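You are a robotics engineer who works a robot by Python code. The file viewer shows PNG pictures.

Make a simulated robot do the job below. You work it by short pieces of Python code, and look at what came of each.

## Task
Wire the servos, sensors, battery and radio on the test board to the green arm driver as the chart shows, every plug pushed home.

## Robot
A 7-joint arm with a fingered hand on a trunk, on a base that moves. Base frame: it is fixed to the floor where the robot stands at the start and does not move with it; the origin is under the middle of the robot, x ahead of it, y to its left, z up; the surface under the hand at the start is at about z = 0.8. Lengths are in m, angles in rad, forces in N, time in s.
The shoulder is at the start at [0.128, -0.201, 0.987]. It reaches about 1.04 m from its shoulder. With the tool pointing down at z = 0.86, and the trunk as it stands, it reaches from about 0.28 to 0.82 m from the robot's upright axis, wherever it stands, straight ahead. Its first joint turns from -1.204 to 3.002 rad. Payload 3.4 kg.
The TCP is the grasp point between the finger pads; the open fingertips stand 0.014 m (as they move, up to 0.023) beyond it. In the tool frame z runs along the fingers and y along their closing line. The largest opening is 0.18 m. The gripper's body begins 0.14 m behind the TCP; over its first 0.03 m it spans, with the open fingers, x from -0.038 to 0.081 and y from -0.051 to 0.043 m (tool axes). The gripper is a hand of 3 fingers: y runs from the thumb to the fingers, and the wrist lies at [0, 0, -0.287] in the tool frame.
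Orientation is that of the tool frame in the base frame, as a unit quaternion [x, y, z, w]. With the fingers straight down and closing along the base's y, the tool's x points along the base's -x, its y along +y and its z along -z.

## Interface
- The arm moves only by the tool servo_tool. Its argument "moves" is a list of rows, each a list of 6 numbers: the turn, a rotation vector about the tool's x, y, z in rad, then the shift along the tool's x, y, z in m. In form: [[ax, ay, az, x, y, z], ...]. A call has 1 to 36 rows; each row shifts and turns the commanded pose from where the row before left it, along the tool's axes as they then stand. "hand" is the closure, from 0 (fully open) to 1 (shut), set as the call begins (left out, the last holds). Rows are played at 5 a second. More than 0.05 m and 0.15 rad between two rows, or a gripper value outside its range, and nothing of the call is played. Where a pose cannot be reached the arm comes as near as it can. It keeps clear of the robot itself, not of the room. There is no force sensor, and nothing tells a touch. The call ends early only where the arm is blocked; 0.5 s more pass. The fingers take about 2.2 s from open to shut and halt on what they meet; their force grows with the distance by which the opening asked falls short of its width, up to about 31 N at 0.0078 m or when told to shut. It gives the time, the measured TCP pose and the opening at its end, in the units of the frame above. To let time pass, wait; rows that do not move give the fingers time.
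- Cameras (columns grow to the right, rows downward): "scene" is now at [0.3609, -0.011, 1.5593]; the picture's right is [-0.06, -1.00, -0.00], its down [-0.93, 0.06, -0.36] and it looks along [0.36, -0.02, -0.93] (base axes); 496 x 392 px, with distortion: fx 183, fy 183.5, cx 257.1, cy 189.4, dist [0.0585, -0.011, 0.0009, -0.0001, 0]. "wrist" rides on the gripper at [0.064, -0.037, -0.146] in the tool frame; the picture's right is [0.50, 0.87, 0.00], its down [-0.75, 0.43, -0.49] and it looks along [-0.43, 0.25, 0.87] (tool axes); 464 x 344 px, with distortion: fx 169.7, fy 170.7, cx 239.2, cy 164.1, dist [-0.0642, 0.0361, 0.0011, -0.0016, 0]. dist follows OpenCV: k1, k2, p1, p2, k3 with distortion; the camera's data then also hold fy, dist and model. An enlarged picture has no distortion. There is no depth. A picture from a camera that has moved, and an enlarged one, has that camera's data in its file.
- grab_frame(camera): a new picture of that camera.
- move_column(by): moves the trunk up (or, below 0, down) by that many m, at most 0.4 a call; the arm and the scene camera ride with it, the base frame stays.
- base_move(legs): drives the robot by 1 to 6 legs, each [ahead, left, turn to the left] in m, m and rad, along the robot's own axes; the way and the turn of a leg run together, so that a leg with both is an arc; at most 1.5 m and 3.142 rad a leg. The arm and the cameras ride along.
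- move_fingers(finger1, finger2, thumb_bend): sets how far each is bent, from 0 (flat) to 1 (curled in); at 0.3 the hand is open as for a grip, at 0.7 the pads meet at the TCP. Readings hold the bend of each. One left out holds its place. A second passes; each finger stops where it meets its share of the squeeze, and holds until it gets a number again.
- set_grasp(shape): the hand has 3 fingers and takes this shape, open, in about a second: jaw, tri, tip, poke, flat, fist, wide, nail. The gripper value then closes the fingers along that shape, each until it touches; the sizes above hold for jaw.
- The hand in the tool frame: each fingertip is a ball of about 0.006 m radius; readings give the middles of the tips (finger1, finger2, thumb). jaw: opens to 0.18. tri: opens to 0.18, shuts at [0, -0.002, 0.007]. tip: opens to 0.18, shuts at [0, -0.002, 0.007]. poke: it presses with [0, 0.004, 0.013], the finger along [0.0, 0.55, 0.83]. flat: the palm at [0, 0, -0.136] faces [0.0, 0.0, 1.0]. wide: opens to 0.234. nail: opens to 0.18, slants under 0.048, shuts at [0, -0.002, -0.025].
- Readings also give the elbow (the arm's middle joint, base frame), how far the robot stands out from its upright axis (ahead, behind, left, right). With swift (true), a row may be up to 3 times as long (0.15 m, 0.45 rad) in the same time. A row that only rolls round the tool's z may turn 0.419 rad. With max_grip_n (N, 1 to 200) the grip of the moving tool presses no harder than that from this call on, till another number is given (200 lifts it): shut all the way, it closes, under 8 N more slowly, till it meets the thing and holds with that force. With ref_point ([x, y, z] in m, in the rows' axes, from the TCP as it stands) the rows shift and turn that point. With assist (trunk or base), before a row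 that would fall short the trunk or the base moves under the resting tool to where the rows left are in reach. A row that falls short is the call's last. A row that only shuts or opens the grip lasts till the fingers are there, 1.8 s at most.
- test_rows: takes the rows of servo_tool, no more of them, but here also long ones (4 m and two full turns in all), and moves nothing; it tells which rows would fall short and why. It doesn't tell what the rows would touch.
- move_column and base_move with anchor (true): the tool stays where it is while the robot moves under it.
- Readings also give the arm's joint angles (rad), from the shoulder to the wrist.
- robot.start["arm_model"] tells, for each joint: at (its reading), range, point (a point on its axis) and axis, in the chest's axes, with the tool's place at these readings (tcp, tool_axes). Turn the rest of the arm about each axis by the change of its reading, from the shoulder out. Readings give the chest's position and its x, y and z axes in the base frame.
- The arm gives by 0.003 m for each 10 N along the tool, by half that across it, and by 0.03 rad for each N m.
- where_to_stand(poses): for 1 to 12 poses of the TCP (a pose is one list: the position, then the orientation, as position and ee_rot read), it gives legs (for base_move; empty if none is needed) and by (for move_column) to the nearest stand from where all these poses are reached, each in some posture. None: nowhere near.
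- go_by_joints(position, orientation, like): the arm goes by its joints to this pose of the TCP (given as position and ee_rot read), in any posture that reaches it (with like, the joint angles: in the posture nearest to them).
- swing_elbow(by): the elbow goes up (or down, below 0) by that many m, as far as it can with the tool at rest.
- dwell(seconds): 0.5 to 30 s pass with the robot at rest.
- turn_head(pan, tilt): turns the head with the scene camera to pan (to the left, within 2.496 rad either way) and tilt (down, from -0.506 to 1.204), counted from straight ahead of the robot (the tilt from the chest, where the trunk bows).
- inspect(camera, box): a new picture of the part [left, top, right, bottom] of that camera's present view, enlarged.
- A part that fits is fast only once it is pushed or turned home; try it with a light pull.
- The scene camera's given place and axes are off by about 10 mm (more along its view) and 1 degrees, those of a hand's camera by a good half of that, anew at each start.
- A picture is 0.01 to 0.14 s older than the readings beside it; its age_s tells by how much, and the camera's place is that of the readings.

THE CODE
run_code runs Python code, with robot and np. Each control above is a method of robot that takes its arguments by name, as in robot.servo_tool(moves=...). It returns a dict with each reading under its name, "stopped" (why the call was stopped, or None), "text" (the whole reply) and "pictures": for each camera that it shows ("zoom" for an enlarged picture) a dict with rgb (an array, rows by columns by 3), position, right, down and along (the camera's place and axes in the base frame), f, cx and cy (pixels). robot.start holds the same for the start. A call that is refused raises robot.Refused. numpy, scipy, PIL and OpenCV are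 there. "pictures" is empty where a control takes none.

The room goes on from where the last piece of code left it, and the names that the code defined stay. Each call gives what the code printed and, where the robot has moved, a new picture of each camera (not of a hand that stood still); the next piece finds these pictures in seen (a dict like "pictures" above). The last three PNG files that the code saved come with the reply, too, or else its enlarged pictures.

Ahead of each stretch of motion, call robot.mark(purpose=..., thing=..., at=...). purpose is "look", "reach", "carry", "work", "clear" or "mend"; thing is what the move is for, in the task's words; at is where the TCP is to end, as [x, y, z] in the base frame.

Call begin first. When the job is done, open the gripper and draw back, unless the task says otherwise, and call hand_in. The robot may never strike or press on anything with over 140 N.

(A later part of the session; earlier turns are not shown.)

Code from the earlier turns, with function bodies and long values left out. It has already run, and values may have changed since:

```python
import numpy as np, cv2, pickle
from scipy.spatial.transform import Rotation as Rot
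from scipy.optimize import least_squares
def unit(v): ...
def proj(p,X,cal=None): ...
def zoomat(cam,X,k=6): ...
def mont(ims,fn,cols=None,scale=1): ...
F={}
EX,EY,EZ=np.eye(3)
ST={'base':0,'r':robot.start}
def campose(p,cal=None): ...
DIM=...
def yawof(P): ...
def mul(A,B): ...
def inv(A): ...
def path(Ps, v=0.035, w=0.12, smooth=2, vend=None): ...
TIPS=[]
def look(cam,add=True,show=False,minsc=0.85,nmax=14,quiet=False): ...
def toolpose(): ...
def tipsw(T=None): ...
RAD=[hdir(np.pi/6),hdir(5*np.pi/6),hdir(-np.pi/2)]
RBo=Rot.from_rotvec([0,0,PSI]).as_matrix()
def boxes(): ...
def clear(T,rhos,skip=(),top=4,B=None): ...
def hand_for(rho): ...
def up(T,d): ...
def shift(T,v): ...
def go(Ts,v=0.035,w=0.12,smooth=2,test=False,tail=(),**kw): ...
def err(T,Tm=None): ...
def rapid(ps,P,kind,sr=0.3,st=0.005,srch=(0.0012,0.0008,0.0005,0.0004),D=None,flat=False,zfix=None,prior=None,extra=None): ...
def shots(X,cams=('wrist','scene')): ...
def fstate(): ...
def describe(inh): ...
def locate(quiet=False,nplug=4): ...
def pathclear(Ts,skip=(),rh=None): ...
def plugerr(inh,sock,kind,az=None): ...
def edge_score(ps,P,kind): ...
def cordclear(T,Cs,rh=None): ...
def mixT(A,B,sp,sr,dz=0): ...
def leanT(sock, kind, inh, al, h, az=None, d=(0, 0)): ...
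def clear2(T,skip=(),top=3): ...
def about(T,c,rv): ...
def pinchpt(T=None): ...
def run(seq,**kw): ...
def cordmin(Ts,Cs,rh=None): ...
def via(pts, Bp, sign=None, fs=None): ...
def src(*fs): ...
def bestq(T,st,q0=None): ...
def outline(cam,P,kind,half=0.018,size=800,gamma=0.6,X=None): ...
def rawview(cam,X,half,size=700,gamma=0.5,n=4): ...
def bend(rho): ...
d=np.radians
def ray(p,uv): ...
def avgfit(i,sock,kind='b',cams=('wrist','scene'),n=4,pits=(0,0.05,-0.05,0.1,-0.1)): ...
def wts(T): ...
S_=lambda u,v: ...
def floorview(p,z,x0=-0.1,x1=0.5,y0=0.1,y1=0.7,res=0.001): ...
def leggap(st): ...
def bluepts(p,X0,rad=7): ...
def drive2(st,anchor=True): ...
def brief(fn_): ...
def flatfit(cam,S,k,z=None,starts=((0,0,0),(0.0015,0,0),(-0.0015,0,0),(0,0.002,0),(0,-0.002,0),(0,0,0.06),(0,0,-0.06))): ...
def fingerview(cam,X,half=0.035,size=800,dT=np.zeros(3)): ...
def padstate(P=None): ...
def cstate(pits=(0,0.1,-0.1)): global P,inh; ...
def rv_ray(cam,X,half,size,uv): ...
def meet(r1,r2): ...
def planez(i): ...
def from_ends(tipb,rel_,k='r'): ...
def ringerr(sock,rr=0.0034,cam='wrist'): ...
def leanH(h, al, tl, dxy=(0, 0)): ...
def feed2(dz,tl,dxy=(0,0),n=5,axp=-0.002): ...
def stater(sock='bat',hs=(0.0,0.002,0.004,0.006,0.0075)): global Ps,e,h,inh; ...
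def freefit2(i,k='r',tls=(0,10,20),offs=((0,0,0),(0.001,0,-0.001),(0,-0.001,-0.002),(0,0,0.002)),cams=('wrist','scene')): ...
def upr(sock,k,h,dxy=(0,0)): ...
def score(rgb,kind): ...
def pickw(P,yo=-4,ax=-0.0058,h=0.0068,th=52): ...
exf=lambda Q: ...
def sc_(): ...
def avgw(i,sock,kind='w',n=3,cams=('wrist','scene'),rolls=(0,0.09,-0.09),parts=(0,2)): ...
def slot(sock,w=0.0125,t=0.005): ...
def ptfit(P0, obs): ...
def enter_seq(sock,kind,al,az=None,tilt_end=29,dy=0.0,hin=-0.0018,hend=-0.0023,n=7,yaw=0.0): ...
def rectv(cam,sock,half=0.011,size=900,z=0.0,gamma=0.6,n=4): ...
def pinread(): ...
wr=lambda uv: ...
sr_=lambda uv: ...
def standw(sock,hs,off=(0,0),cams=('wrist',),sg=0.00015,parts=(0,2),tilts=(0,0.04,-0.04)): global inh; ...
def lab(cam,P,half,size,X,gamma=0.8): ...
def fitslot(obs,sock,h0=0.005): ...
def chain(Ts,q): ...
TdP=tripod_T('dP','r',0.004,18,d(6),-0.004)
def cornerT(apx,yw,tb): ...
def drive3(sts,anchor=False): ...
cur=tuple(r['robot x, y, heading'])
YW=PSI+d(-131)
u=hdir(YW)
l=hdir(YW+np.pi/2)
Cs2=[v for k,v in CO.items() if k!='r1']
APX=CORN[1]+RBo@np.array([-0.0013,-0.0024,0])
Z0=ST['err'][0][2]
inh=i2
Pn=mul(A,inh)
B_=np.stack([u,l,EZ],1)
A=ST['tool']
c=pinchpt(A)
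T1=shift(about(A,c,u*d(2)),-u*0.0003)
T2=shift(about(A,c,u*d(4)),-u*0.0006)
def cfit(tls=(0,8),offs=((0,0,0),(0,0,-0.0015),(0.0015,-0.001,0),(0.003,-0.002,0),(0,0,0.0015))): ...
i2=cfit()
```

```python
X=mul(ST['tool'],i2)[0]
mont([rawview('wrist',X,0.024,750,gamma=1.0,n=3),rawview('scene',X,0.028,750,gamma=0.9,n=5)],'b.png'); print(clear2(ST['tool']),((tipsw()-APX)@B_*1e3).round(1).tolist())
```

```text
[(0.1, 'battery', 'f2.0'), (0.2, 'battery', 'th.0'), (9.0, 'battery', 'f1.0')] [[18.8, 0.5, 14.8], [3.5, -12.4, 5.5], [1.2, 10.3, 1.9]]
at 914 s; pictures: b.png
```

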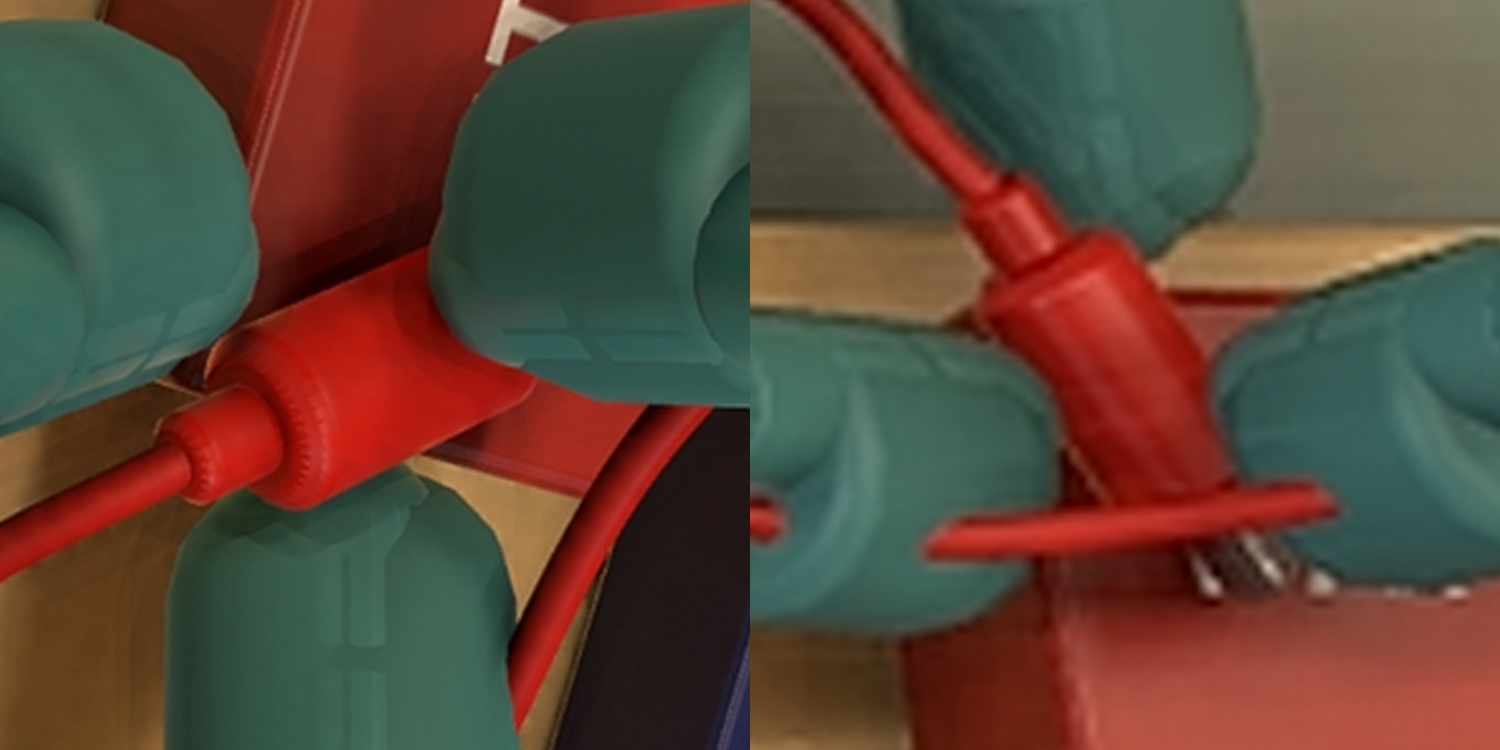

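```python
inh=i2; A=ST['tool']
run([shift(A,EZ*0.0015+l*0.0003),shift(A,EZ*0.003+l*0.0006+u*0.0005)],hand=hand_for(0.0098),max_grip_n=6); fstate(); print('give',round((ST['err'][0][2]-Z0)*1e3,1)); locate(); look('scene',add=False,quiet=True); padstate()
i2=cfit(tls=(0,10),offs=((0,0,0),(0,0,-0.0015),(0.0015,-0.001,0),(0,0,-0.003)))
```

```text
rows 2 t 914.6 read-cmd mm [-8.   1.2 -9.5] mrad [-5.  0. -5.] gap 0.01 bend [0.68, 0.68, 0.68] elbow z 1.1741
clock: 914.6
position: [0.5172, 0.1895, 0.8529]
ee_rot: [0.677, -0.673, 0.057, 0.293]
finger_gap: 0.01
shape: jaw
bend: [0.68, 0.68, 0.68]
fingertips: [[0.0104, 0.0056, 0.0071], [-0.0093, 0.0053, 0.0073], [0.0006, -0.0084, 0.0059]]
joint angles: [-0.379, 2.353, 0.654, 1.592, -1.206, 1.908, 0.66]
elbow: [0.3547, 0.0829, 1.1741]
joints allow a turn about the tool's z of: [2.443, -3.665]
trunk travel left (down, up): [-0.099, 0.443]
robot x, y, heading: [-0.0684, 0.4642, 0.196]
stands out: [0.72, 0.285, 0.266, 0.552]
chest position: [0.0437, 0.4849, 0.9919]
chest axes: [[0.9097, 0.1846, -0.3721], [-0.197, 0.9804, 0.0048], [0.3656, 0.069, 0.9282]]
head pan, tilt: [-0.063, 1.201]
t 914.6 bend [0.68, 0.68, 0.68] rho [11.8, 10.7, 8.4] lat [-0.4, 0.1, 0.6] z [7.1 7.3 5.9]
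give -1.0
locate 2 ['snlB', 'snlS', 'snlE'] rms 0.14 sd [0.27 0.42 0.22] vis-read mm [-0.5  0.  -0.2] mrad [ 3.  4. -1.]
pads: inside 4.1 side -0.9 over top [15.2  5.7  7. ] f1 inside 17.6 theta to level 55.3
[(51, [33, 66]), (48, [30, 63]), (48, [28, 62]), (47, [30, 65]), (45, [32, 63])]
theta 44.9 z in plug [ 0.71  0.   -0.71] tips in plug mm [[7.1, 5.9, 7.2], [-2.2, -8.6, -2.5], [-5.7, 7.9, -4.0]]
angles [  51. -164.  -27.] apex [ -6.8  -1.1 -10.2] pitch -11.0 yaw -133.9
at 915 s; pictures: scene, wrist, a.png
```

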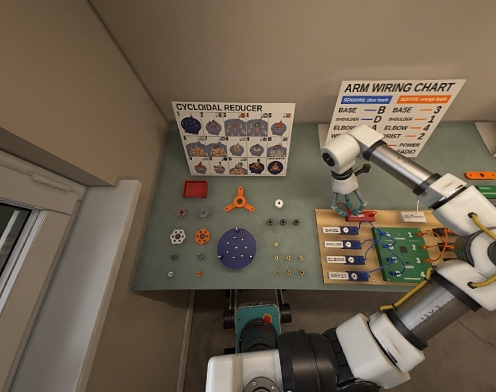

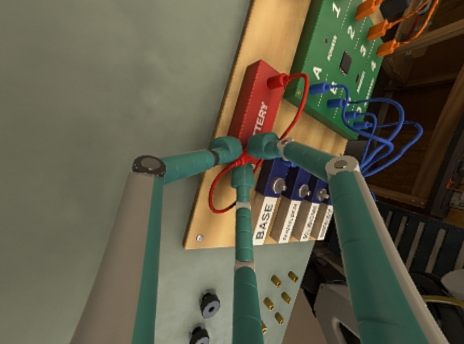

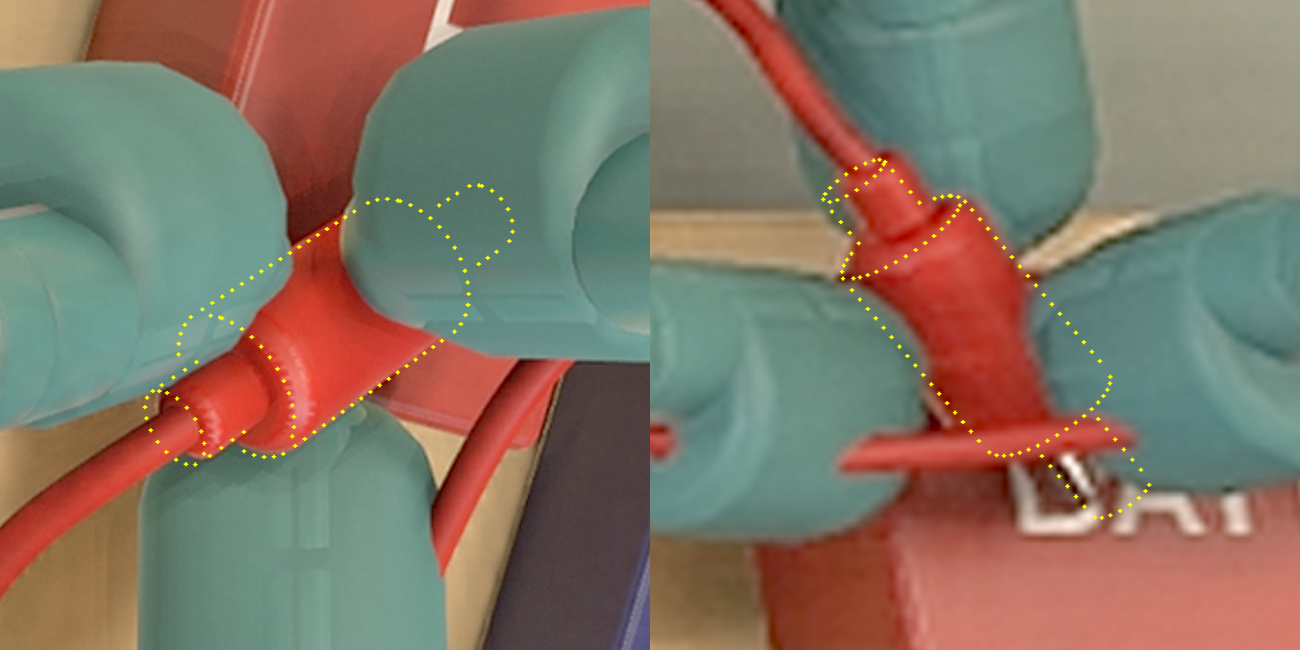

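```python
inh=i2; A=ST['tool']
robot.mark(purpose='carry',thing='plug of the red lead to POWER',at=[float(x) for x in TdP[0]])
run([up(A,z) for z in (0.001,0.003,0.006,0.010,0.016)],hand=1.0,max_grip_n=10); fstate(); locate(); look('scene',add=False,quiet=True)
i2=cfit(tls=(0,12,24),offs=((0,0,0),(0,0,-0.002),(0.001,0.001,0.001)))
```

```text
rows 5 t 916.1 read-cmd mm [-8.8  1.6 -9. ] mrad [-5.  0. -5.] gap 0.0089 bend [0.68, 0.68, 0.68] elbow z 1.1816
clock: 916.1
position: [0.5164, 0.1899, 0.8694]
ee_rot: [0.677, -0.673, 0.057, 0.293]
finger_gap: 0.0089
shape: jaw
bend: [0.68, 0.68, 0.68]
fingertips: [[0.01, 0.0041, 0.0065], [-0.0093, 0.0053, 0.0073], [-0.0001, -0.0074, 0.0064]]
joint angles: [-0.356, 2.36, 0.656, 1.58, -1.197, 1.93, 0.646]
elbow: [0.351, 0.0837, 1.1816]
joints allow a turn about the tool's z of: [2.443, -3.665]
trunk travel left (down, up): [-0.099, 0.443]
robot x, y, heading: [-0.0684, 0.4642, 0.196]
stands out: [0.718, 0.285, 0.266, 0.55]
chest position: [0.0437, 0.4849, 0.9919]
chest axes: [[0.9097, 0.1846, -0.372], [-0.197, 0.9804, 0.0048], [0.3656, 0.0689, 0.9282]]
head pan, tilt: [-0.063, 1.201]
t 916.1 bend [0.68, 0.68, 0.68] rho [10.7, 10.7, 7.4] lat [-1.4, 0.1, -0.1] z [6.5 7.3 6.4]
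locate 2 ['batT', 'snlB', 'snlS', 'snlE'] rms 0.39 sd [0.21 0.27 0.22] vis-read mm [ 0.6 -0.2 -1.3] mrad [ 2.  3. -1.]
[(59, [32, 66]), (59, [39, 65]), (54, [41, 61]), (50, [24, 64]), (47, [35, 58])]
theta 29.4 z in plug [ 0.87  0.   -0.49] tips in plug mm [[3.7, 7.3, 6.9], [-1.3, -8.2, -3.6], [-3.9, 7.1, -6.3]]
angles [  44. -156.  -42.] apex [  3.4  -3.2 -25.8] pitch -26.5 yaw -132.3
at 916 s; pictures: scene, wrist, a.png
```

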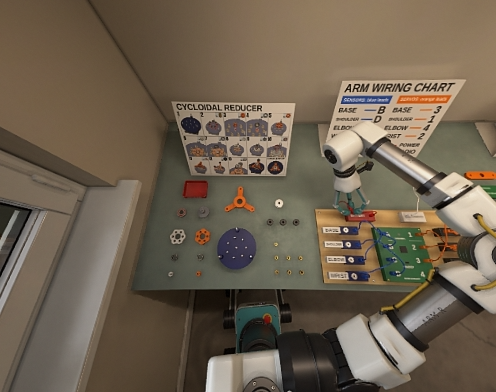

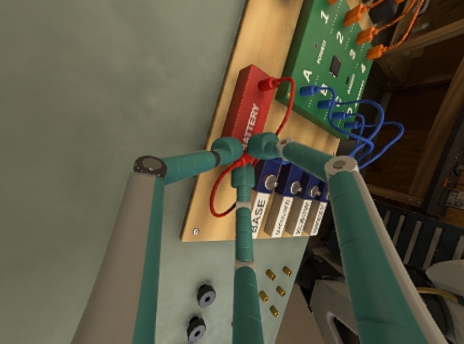

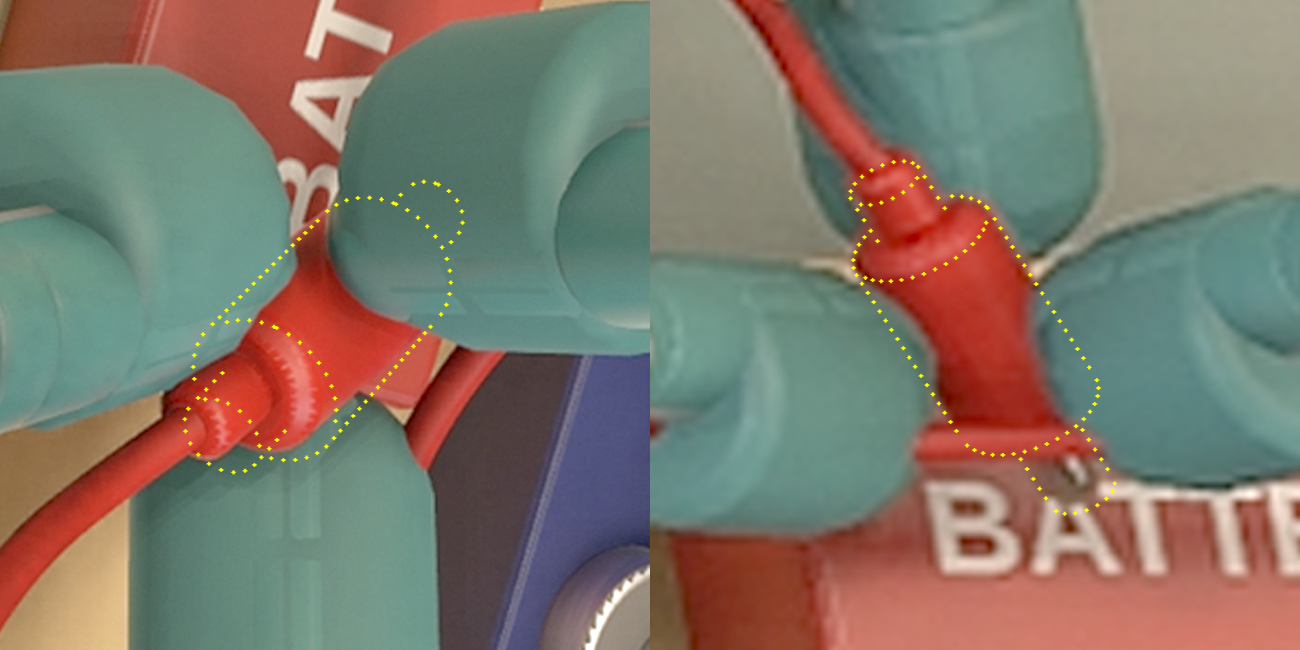

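```python
inh=i2; P=mul(ST['tool'],inh); X=P[0]
mont([rawview('wrist',X,0.024,750,gamma=1.0,n=3),rawview('scene',X,0.028,750,gamma=0.9,n=5)],'b.png')
for az in (-20,-5,10,25,40):
    T=leanT('dP','r',inh,0,-0.005,d(az)); b=bestq(T,cur); print(az,clear2(T),cordclear(T,Cs2,[0.011]*3),round(b[0],2),b[1].round(1),b[2].round(2))
```

```text
-20 [(3.7, 'driver', 'f1.47'), (9.3, 'driver', 'f2.0'), (11.9, 'driver', 'th.0')] (np.float64(25.9), 'th.50', np.float64(3.5)) 0.2 [-0.6  1.1  1.6  2.2 -1.8  1.8  1.3] [ 0.05 -0.08  0.91]
-5 [(3.7, 'driver', 'f1.47'), (9.3, 'driver', 'f2.0'), (11.9, 'driver', 'th.0')] (np.float64(21.2), 'f2.30', np.float64(121.0)) 0.26 [-0.5  1.1  1.6  2.1 -1.7  1.7  0.9] [ 0.04 -0.08  0.89]
10 [(3.7, 'driver', 'f1.47'), (9.3, 'driver', 'f2.0'), (11.9, 'driver', 'th.0')] (np.float64(18.4), 'f2.30', np.float64(121.5)) 0.28 [-0.5  1.1  1.6  2.  -1.6  1.7  0.6] [ 0.04 -0.07  0.89]
25 [(3.7, 'driver', 'f1.47'), (9.3, 'driver', 'f2.0'), (11.6, 'cab_d3', 'f1.30')] (np.float64(2.8), 'f1.30', np.float64(59.0)) 0.27 [-0.5  1.1  1.6  1.9 -1.5  1.7  0.3] [ 0.04 -0.07  0.89]
40 [(-0.5, 'cab_d2', 'f1.25'), (3.7, 'driver', 'f1.47'), (9.3, 'driver', 'f2.0')] (np.float64(-8.8), 'f1.34', np.float64(56.75)) 0.23 [-0.5  1.1  1.5  1.8 -1.4  1.8  0. ] [ 0.06 -0.08  0.9 ]
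at 916 s; pictures: b.png
```

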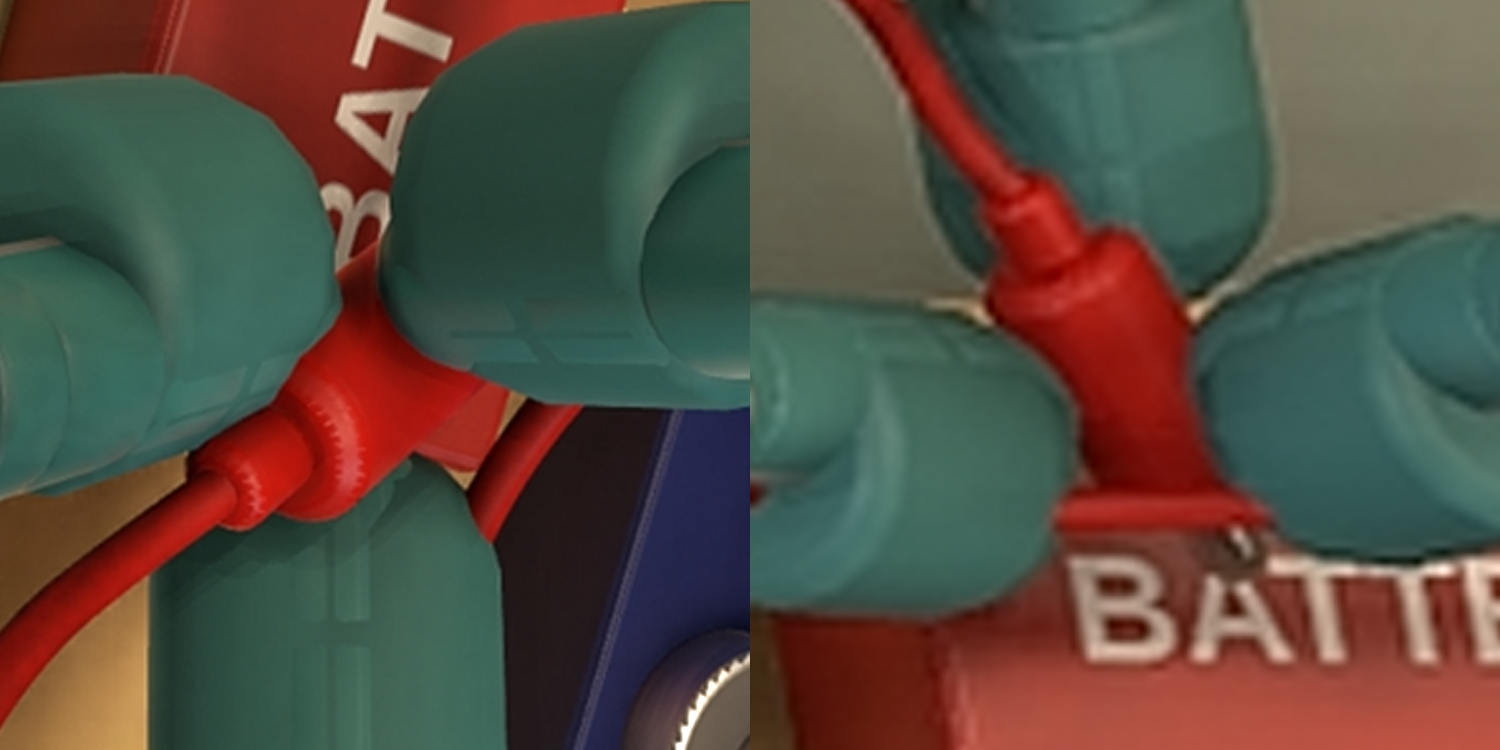

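```python
obs=[(rv_ray('wrist',X,0.024,750,(228,492)),(-0.0186,0,0),0.0003),(rv_ray('scene',X,0.028,750,(267,190)),(-0.0186,0,0),0.0005),
     (rv_ray('scene',X,0.028,750,(494,556)),(0.0178,0,0),0.0006),(rv_ray('wrist',X,0.024,750,(296,447)),(-0.0098,0,0),0.0005),(rv_ray('scene',X,0.028,750,(316,268)),(-0.0098,0,0),0.0006)]
P2=ptfit(P,obs); i3=planez(mul(inv(ST['tool']),P2)); describe(i3)
ps=shots(P2[0],('wrist','scene')); 
for p in ps: p.pop('occ',None)
ST['redred']=0.27; ST['parts']=(0,2); Pc,info,E=rapid(ps,mul(ST['tool'],i3),'r',sr=0.1,st=0.002,srch=(0.0008,0.0005,0.0004)); print(edge_score(ps,Pc,'r'),info['n']); ST['redred']=None
i4=planez(mul(inv(ST['tool']),Pc)); describe(i4)
mont([outline('wrist',Pc,'r',0.024,650),outline('scene',Pc,'r',0.028,650)],'a.png')
inh=i4; AZ=d(0); Bp=leanT('dP','r',inh,d(8),0.012,AZ); print(clear2(Bp),np.degrees(np.arccos(-Bp[1][2,2])))
Ts=via([(0.545,0.19,0.878),(0.572,0.125,0.892),(0.545,0.06,0.895),(0.475,0.018,0.882)],Bp,sign=1,fs=[0.05,0.3,0.65,0.95])
print(cordmin(Ts,Cs2), pathclear(Ts)); t_=go(Ts,v=0.028,w=0.1,test=True); print(t_,len(path([ST['tool']]+Ts,0.028,0.1))); q=chain(Ts,np.array(ST['r']['joint angles']))
```

```text
res mm [0.42, 0.6, 0.41, 1.23, 0.53]
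theta 28.0 z in plug [ 0.88  0.   -0.47] tips in plug mm [[2.3, 6.7, 7.9], [-2.2, -9.1, -2.2], [-5.0, 6.0, -5.5]]
64.76559205775031 [37, 66]
theta 31.3 z in plug [ 0.85  0.   -0.52] tips in plug mm [[2.6, 8.2, 6.9], [-1.6, -8.6, -1.6], [-5.3, 6.0, -6.0]]
[(23.0, 'driver', 'f1.0'), (26.2, 'driver', 'f2.0'), (27.3, 'cab_dA', 'f2.50')] 23.26185173459316
swing, roll [51. 40.]
(30.1, 'f2.30', 26) (((17.4, 'battery', 'f2.0'), 0), 32)
every row is in reach 15
[0.55  0.193 0.884] [-0.35  2.42  0.61  1.45 -1.17  1.89  0.57] 0.0 [0.36 0.1  1.19]
[0.575 0.127 0.899] [-0.16  2.25  0.52  1.48 -1.27  1.76  0.6 ] 0.0 [0.3  0.04 1.19]
[0.546 0.06  0.903] [ 0.33  1.84  0.35  1.7  -1.49  1.76  0.74] 0.0 [ 0.2  -0.06  1.1 ]
[0.474 0.016 0.89 ] [-0.18  1.28  1.33  1.92 -1.72  2.01  0.75] 0.0 [ 0.13 -0.08  0.91]
[0.453 0.006 0.873] [-0.28  1.18  1.44  1.97 -1.7   1.97  0.73] 0.0 [ 0.1  -0.08  0.89]
at 916 s; pictures: scene, wrist, a.png
```

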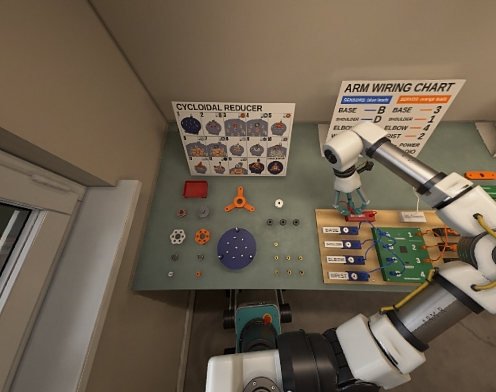

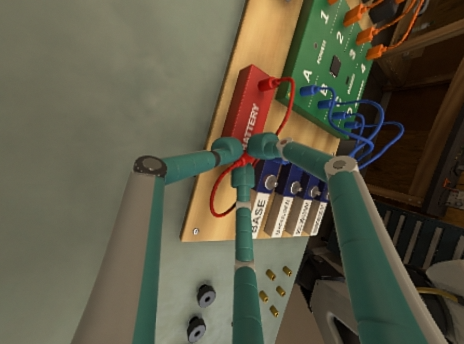

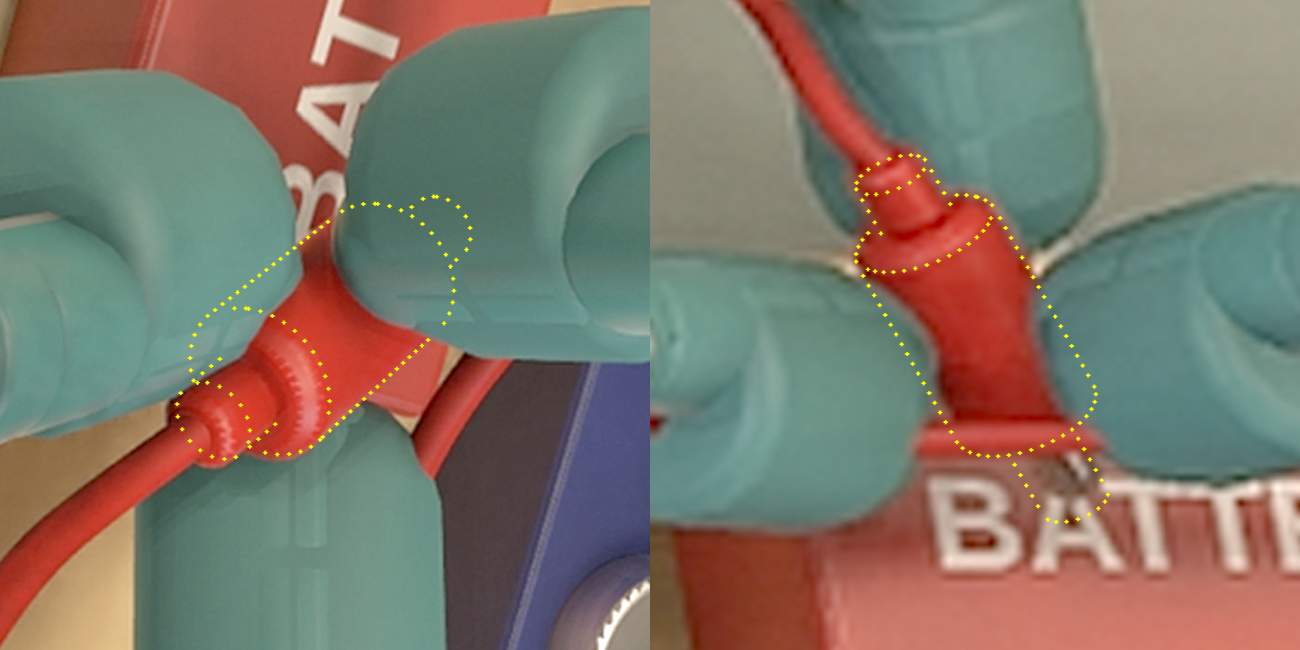

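```python
go(Ts,v=0.028,w=0.1); fstate(); locate(); look('scene',add=False,quiet=True); err(Bp); print(ST['r']['joint angles'],ST['r']['elbow'])
i2=freefit2(inh,tls=(0,8,16),offs=((0,0,0),(0.001,0,-0.001),(0,0,0.0015))); plugerr(i2,'dP','r',AZ)
```

```text
rows 15 t 920.0 read-cmd mm [-9.1  2.5 -7. ] mrad [-7. 10. -2.] gap 0.0088 bend [0.68, 0.68, 0.68] elbow z 0.8924
t 920.0 bend [0.68, 0.68, 0.68] rho [9.5, 10.7, 7.4] lat [-1.4, 0.1, -0.1] z [6.6 7.3 6.4]
locate 1 ['radT', 'batT', 'snlS', 'snlB'] rms 0.22 sd [0.46 0.12 0.24] vis-read mm [ 0.5 -0.  -1.2] mrad [0. 2. 3.]
tool-aim mm [-0.38  1.12  2.18] mrad [-10.   6.   4.]
[-0.302, 1.19, 1.484, 1.988, -1.686, 1.986, 0.749] [0.1016, -0.0802, 0.8924]
[(67, [54, 39]), (66, [52, 40]), (65, [52, 40]), (65, [53, 36]), (64, [52, 39])]
theta 31.3 z in plug [ 0.85  0.   -0.52] tips in plug mm [[3.3, 7.4, 5.9], [-0.6, -8.6, -1.9], [-4.2, 6.1, -6.0]]
dP tip off mm [-0.42  0.64] tip h 15.25 face h 24.15 tilt/yaw deg [-0.2  8.5  1.2]
at 920 s; pictures: scene, wrist, a.png
```

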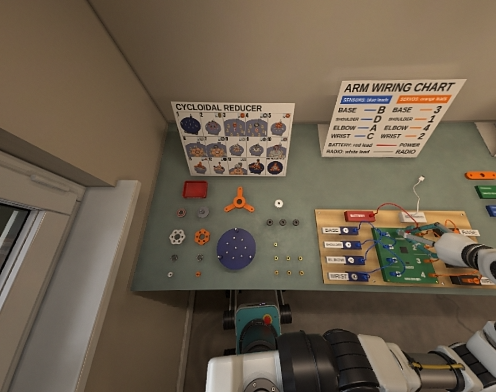

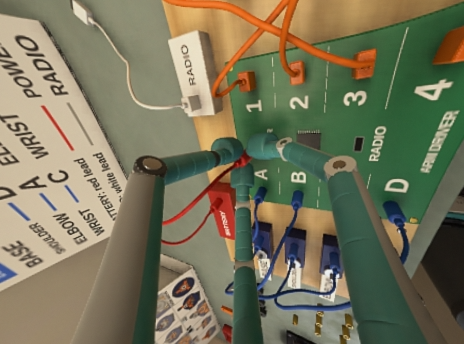

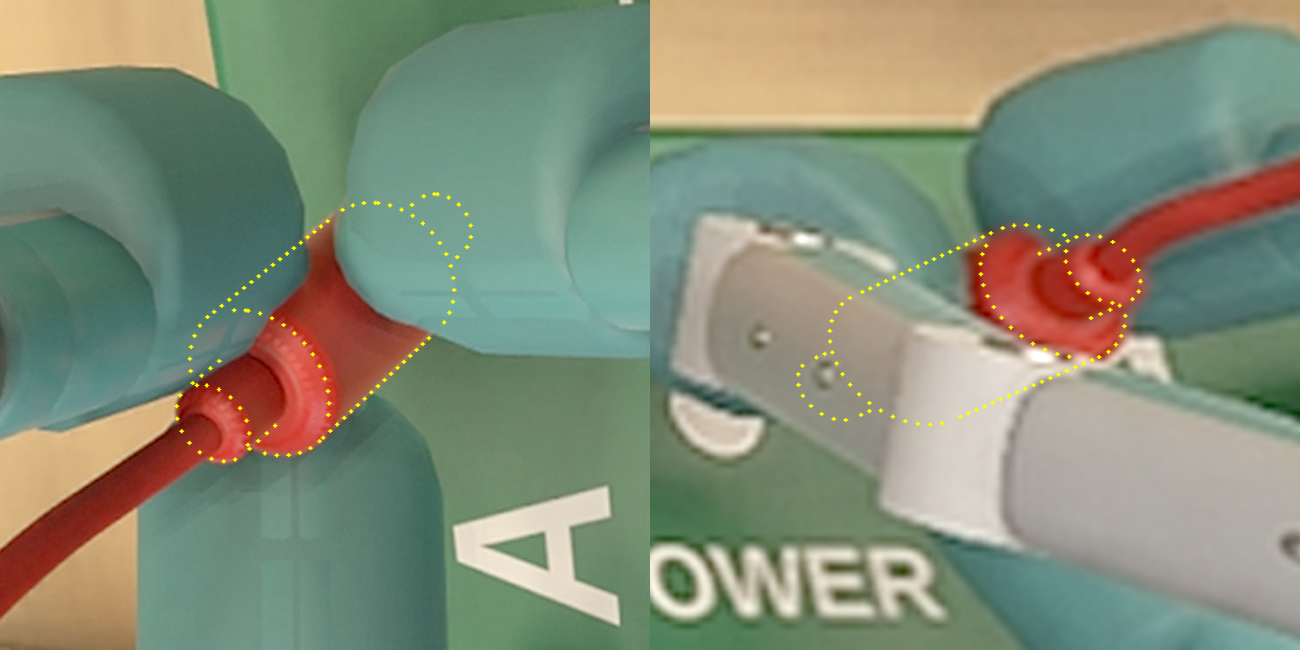

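```python
inh=i2; T1=upr('dP','r',0.003); Tm=mixT(ST['tool'],T1,0.6) if False else None
print(np.degrees(np.arctan2(T1[1][1,2],T1[1][0,2])),clear2(T1),clear2(up(T1,-0.008)),cordclear(up(T1,-0.008),Cs2,[0.011]*3)); t_=go([T1],v=0.005,w=0.06,smooth=1,test=True); print(t_)
if t_.startswith('every'):
    go([T1],v=0.005,w=0.06,smooth=1,max_grip_n=15); fstate(); locate(); look('scene',add=False,quiet=True); err(T1)
    i2=freefit2(inh,tls=(0,6,12),offs=((0,0,0),(0.001,0,-0.001))); plugerr(i2,'dP','r',AZ)
    i2=planez(avgfit(i2,'dP','r')); describe(i2); plugerr(i2,'dP','r',AZ); print(clear2(ST['tool']))
    P=mul(ST['tool'],i2); X=P[0]+P[1][:,0]*0.004; mont([outline('wrist',P,'r',0.022,700,X=X),outline('scene',P,'r',0.026,700,X=X)],'a.png')
```

```text
1.207189043498754 [(11.7, 'driver', 'f1.47'), (16.7, 'driver', 'f2.0'), (20.2, 'driver', 'th.0')] [(3.7, 'driver', 'f1.47'), (8.7, 'driver', 'f2.0'), (12.2, 'driver', 'th.0')] (np.float64(11.3), 'f2.30', np.float64(121.5))
every row is in reach
rows 5 t 921.6 read-cmd mm [-7.   3.2 -6.2] mrad [-5. -1. -4.] gap 0.0094 bend [0.69, 0.68, 0.68] elbow z 0.8682
t 921.6 bend [0.69, 0.68, 0.68] rho [9.5, 10.0, 6.6] lat [-1.4, 0.3, 0.1] z [6.6 6.9 4.5]
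locate 1 ['radT', 'batT', 'snlS', 'snlB'] rms 0.18 sd [0.34 0.11 0.27] vis-read mm [-0.6 -0.5 -2.4] mrad [1. 3. 2.]
tool-aim mm [ 0.99  0.14 -0.36] mrad [  2. -10.  -2.]
[(55, [47, 36]), (54, [46, 36]), (54, [48, 35]), (52, [48, 34]), (51, [37, 49])]
theta 29.6 z in plug [ 0.87  0.   -0.49] tips in plug mm [[4.1, 5.6, 5.8], [-1.2, -8.0, -4.3], [-4.3, 6.2, -4.8]]
dP tip off mm [ 0.56 -2.25] tip h 3.22 face h 12.18 tilt/yaw deg [-5.2 -1.8  9.6]
46 tip mean [ 0.62 -2.11  3.48] sd [0.34 0.38 0.02]
theta 29.1 z in plug [ 0.87  0.   -0.49] tips in plug mm [[4.3, 5.7, 5.7], [-0.9, -8.0, -4.3], [-4.0, 6.2, -5.0]]
dP tip off mm [ 0.62 -2.11] tip h 3.47 face h 12.43 tilt/yaw deg [-4.9 -2.3  9.1]
[(11.2, 'driver', 'f1.47'), (16.7, 'driver', 'f2.0'), (21.2, 'driver', 'th.0')]
at 922 s; pictures: scene, wrist, a.png
```

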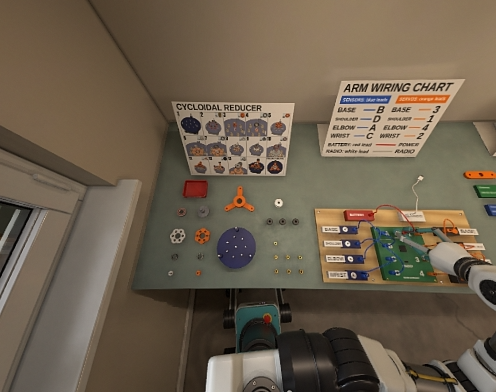

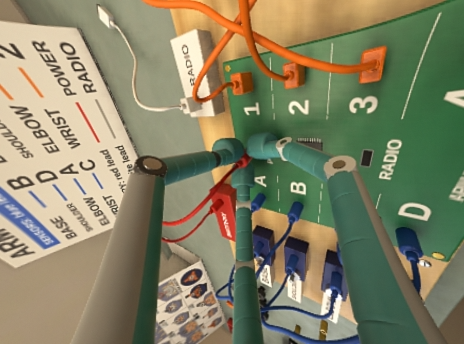

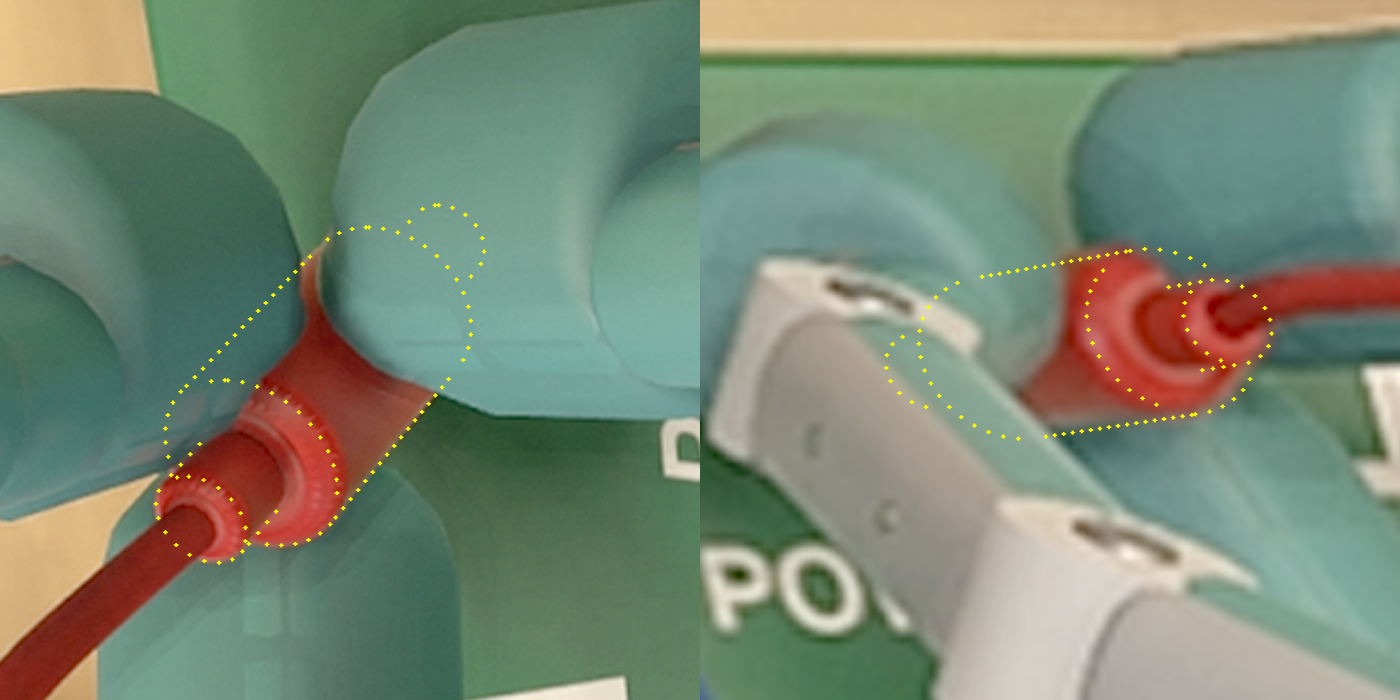

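```python
P=mul(ST['tool'],i2); X=P[0]-P[1][:,0]*0.008
mont([rawview('wrist',X,0.014,750,gamma=0.8,n=3),rawview('scene',X,0.016,750,gamma=0.8,n=8)],'b.png')
mont([outline('wrist',P,'r',0.014,750,X=X,gamma=0.8),outline('scene',P,'r',0.016,750,X=X,gamma=0.8)],'a.png')
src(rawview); print(DIM['r']); 
for cam in ('wrist','scene'):
    t=campose(zoomat(cam,X,6))[1]; print(cam,(RBo.T@unit(X-t)).round(2),np.degrees(np.arccos(unit(X-t)@P[1][:,0])))
```

```text
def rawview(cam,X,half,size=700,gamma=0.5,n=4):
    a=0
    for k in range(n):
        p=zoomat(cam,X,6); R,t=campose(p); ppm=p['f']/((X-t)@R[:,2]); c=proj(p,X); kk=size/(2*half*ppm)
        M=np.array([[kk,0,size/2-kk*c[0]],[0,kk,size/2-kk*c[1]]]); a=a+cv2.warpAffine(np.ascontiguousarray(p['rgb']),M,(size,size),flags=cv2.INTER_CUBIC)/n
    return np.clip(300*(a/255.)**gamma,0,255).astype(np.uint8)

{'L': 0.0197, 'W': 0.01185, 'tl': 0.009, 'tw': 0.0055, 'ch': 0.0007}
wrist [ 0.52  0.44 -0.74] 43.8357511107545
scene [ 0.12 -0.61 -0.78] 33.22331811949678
at 922 s; pictures: b.png, a.png
```

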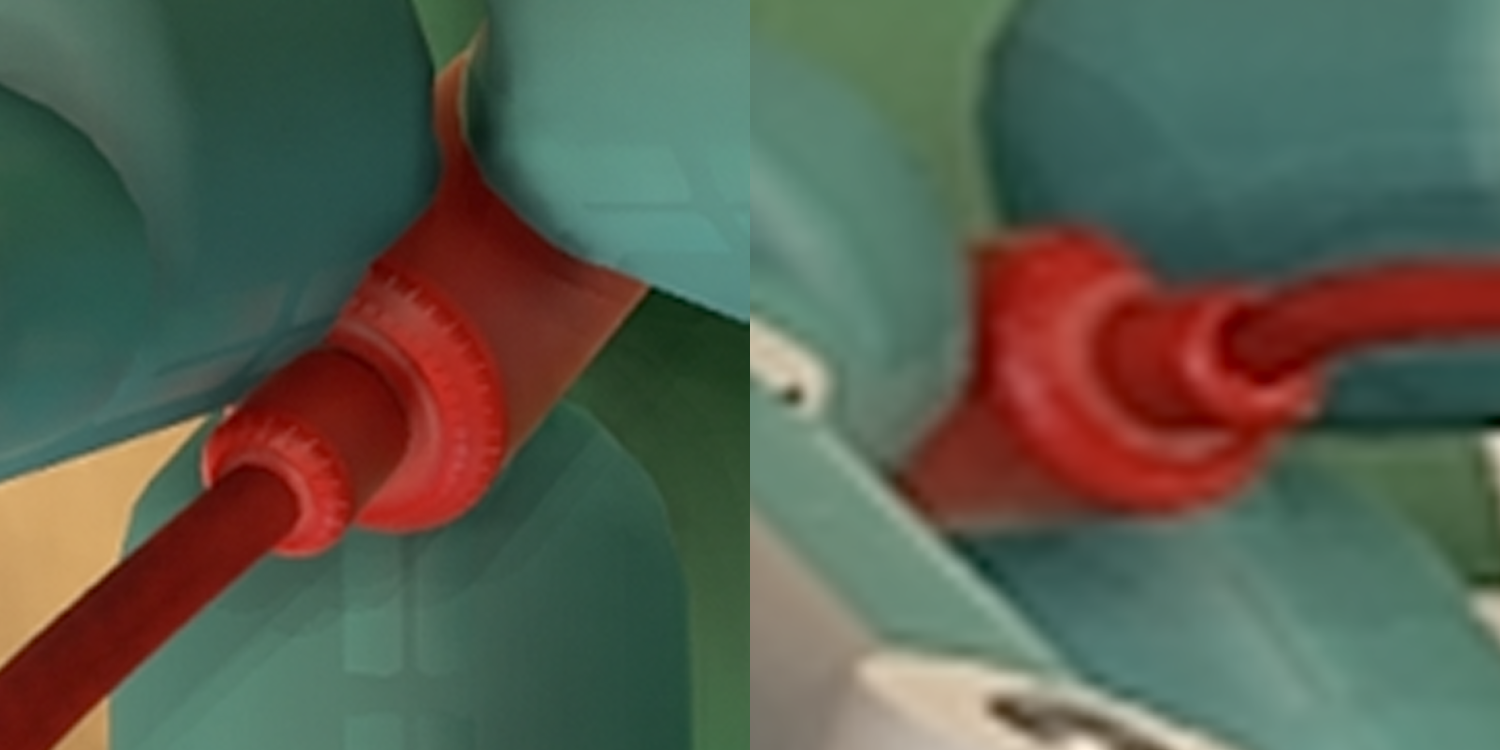

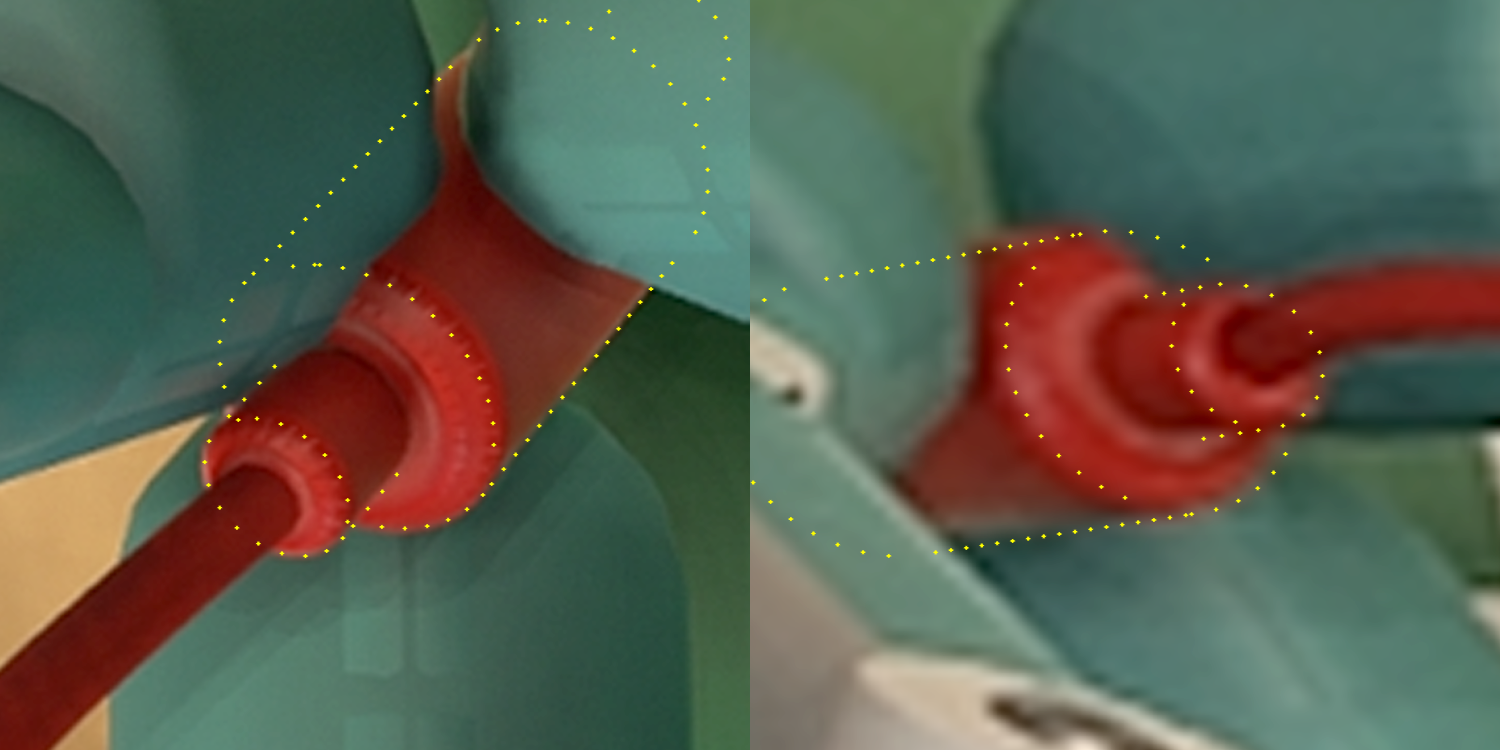

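```python
def rays(cam,X,half,size,uvs):
    p=zoomat(cam,X,6); R,t=campose(p); ppm=p['f']/((X-t)@R[:,2]); c=proj(p,X); kk=size/(2*half*ppm); return [ray(p,(np.array(uv,float)-size/2)/kk+c) for uv in uvs]
RW=lambda uvs:rays('wrist',X,0.014,750,uvs); RS=lambda uvs:rays('scene',X,0.016,750,[(a-750,b) for a,b in uvs])
circ=[(RW([(312,352),(335,347),(362,355),(385,372),(402,402),(409,435)]),-0.00985,'rj',0.00008),
      (RW([(222,478),(248,465),(278,477),(296,503),(294,530)]),'xe','rc',0.0001),
      (RW([(398,266),(440,292),(478,338),(500,392),(505,440)]),'xc',0.005925,0.00012),
      (RW([(235,420),(275,412),(315,432),(343,470),(353,510)]),'xd','rj',0.00012),
      (RS([(1108,315),(1093,350),(1103,390),(1135,418),(1170,430)]),-0.00985,'rj',0.0003),
      (RS([(1222,325),(1222,352),(1240,375),(1268,384)]),'xe','rc',0.0003),
      (RS([(1000,300),(992,350),(1005,410),(1040,462),(1095,502)]),'xc',0.005925,0.0004)]
sil=[(RW([(648,291),(600,350),(560,396),(515,449),(440,74),(466,52)]),0.005925,0.00006),(RS([(980,243),(1060,228),(1140,514)]),0.005925,0.0003),(RS([(950,532),(1050,524)]),0.005925,0.0005)]
def cfit2(P,circ,sil,xe0=-0.0186,sxe=0.0002):
    def Pof(x): return P[0]+x[:3]*1e-3,P[1]@Rot.from_rotvec([0,x[3]*0.03,x[4]*0.03]).as_matrix()
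    def f(x):
        Q=Pof(x); par={'rj':0.0031+x[5]*1e-4,'rc':0.0018+x[6]*1e-4,'xe':xe0+x[7]*sxe,'xc':-0.0089+x[8]*3e-4}; par['xd']=par['xe']+0.00095+x[8]*3e-4; g=lambda v:par.get(v,v); o=[]
        for rs,x_,r_,sd in circ:
            for a,u_ in rs:
                a2=(a-Q[0])@Q[1]; u2=u_@Q[1]; q=a2+u2*(g(x_)-a2[0])/u2[0]; o.append((np.hypot(q[1],q[2])-g(r_))/sd)
        for rs,r_,sd in sil:
            for a,u_ in rs: o.append((abs((a-Q[0])@unit(np.cross(u_,Q[1][:,0])))-r_)/sd)
        return np.r_[o,x[5]*0.5,x[6]*0.3,x[7],x[8]]
    s=least_squares(f,np.zeros(9)); Q=Pof(s.x); Cv=np.linalg.inv(s.jac.T@s.jac); tip=lambda x:RBo.T@(Pof(x)[0]+Pof(x)[1][:,0]*0.01885-F['dP'])*1e3
    J=np.array([(tip(s.x+e*1e-3)-tip(s.x))/1e-3 for e in np.eye(9)]).T; print('rms',np.sqrt((s.fun**2).mean()).round(2),'x',s.x.round(1),'tip',tip(s.x).round(2),'sd',np.sqrt(np.diag(J@Cv@J.T)).round(2),'tilt',np.degrees(-Q[1][:,0]@RBo)[:2].round(1)); return Q
Q1=cfit2(P,circ,sil); Q2=cfit2(P,circ,sil,sxe=0.002); print('auto',(RBo.T@(P[0]+P[1][:,0]*0.01885-F['dP'])*1e3).round(2),np.degrees(-P[1][:,0]@RBo)[:2].round(1))
mont([outline('wrist',Q1,'r',0.014,750,X=X,gamma=0.8),outline('scene',Q1,'r',0.016,750,X=X,gamma=0.8)],'a.png')
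```

```text
rms 1.65 x [ 0.6  0.8  0.5  1.7 -1.6 -3.1 -0.9  8.7  2.7] tip [ 2.2  -0.47  4.03] sd [0.27 0.27 0.11] tilt [-5.5  1.8]
rms 0.85 x [ 0.3  0.3  0.5  0.6 -0.6 -3.4 -2.3  1.1  2.5] tip [ 1.24 -1.42  4.01] sd [0.3 0.3 0.1] tilt [-3.7  3.5]
auto [ 0.62 -2.11  3.47] [-2.7  4.7]
at 922 s; pictures: a.png
```

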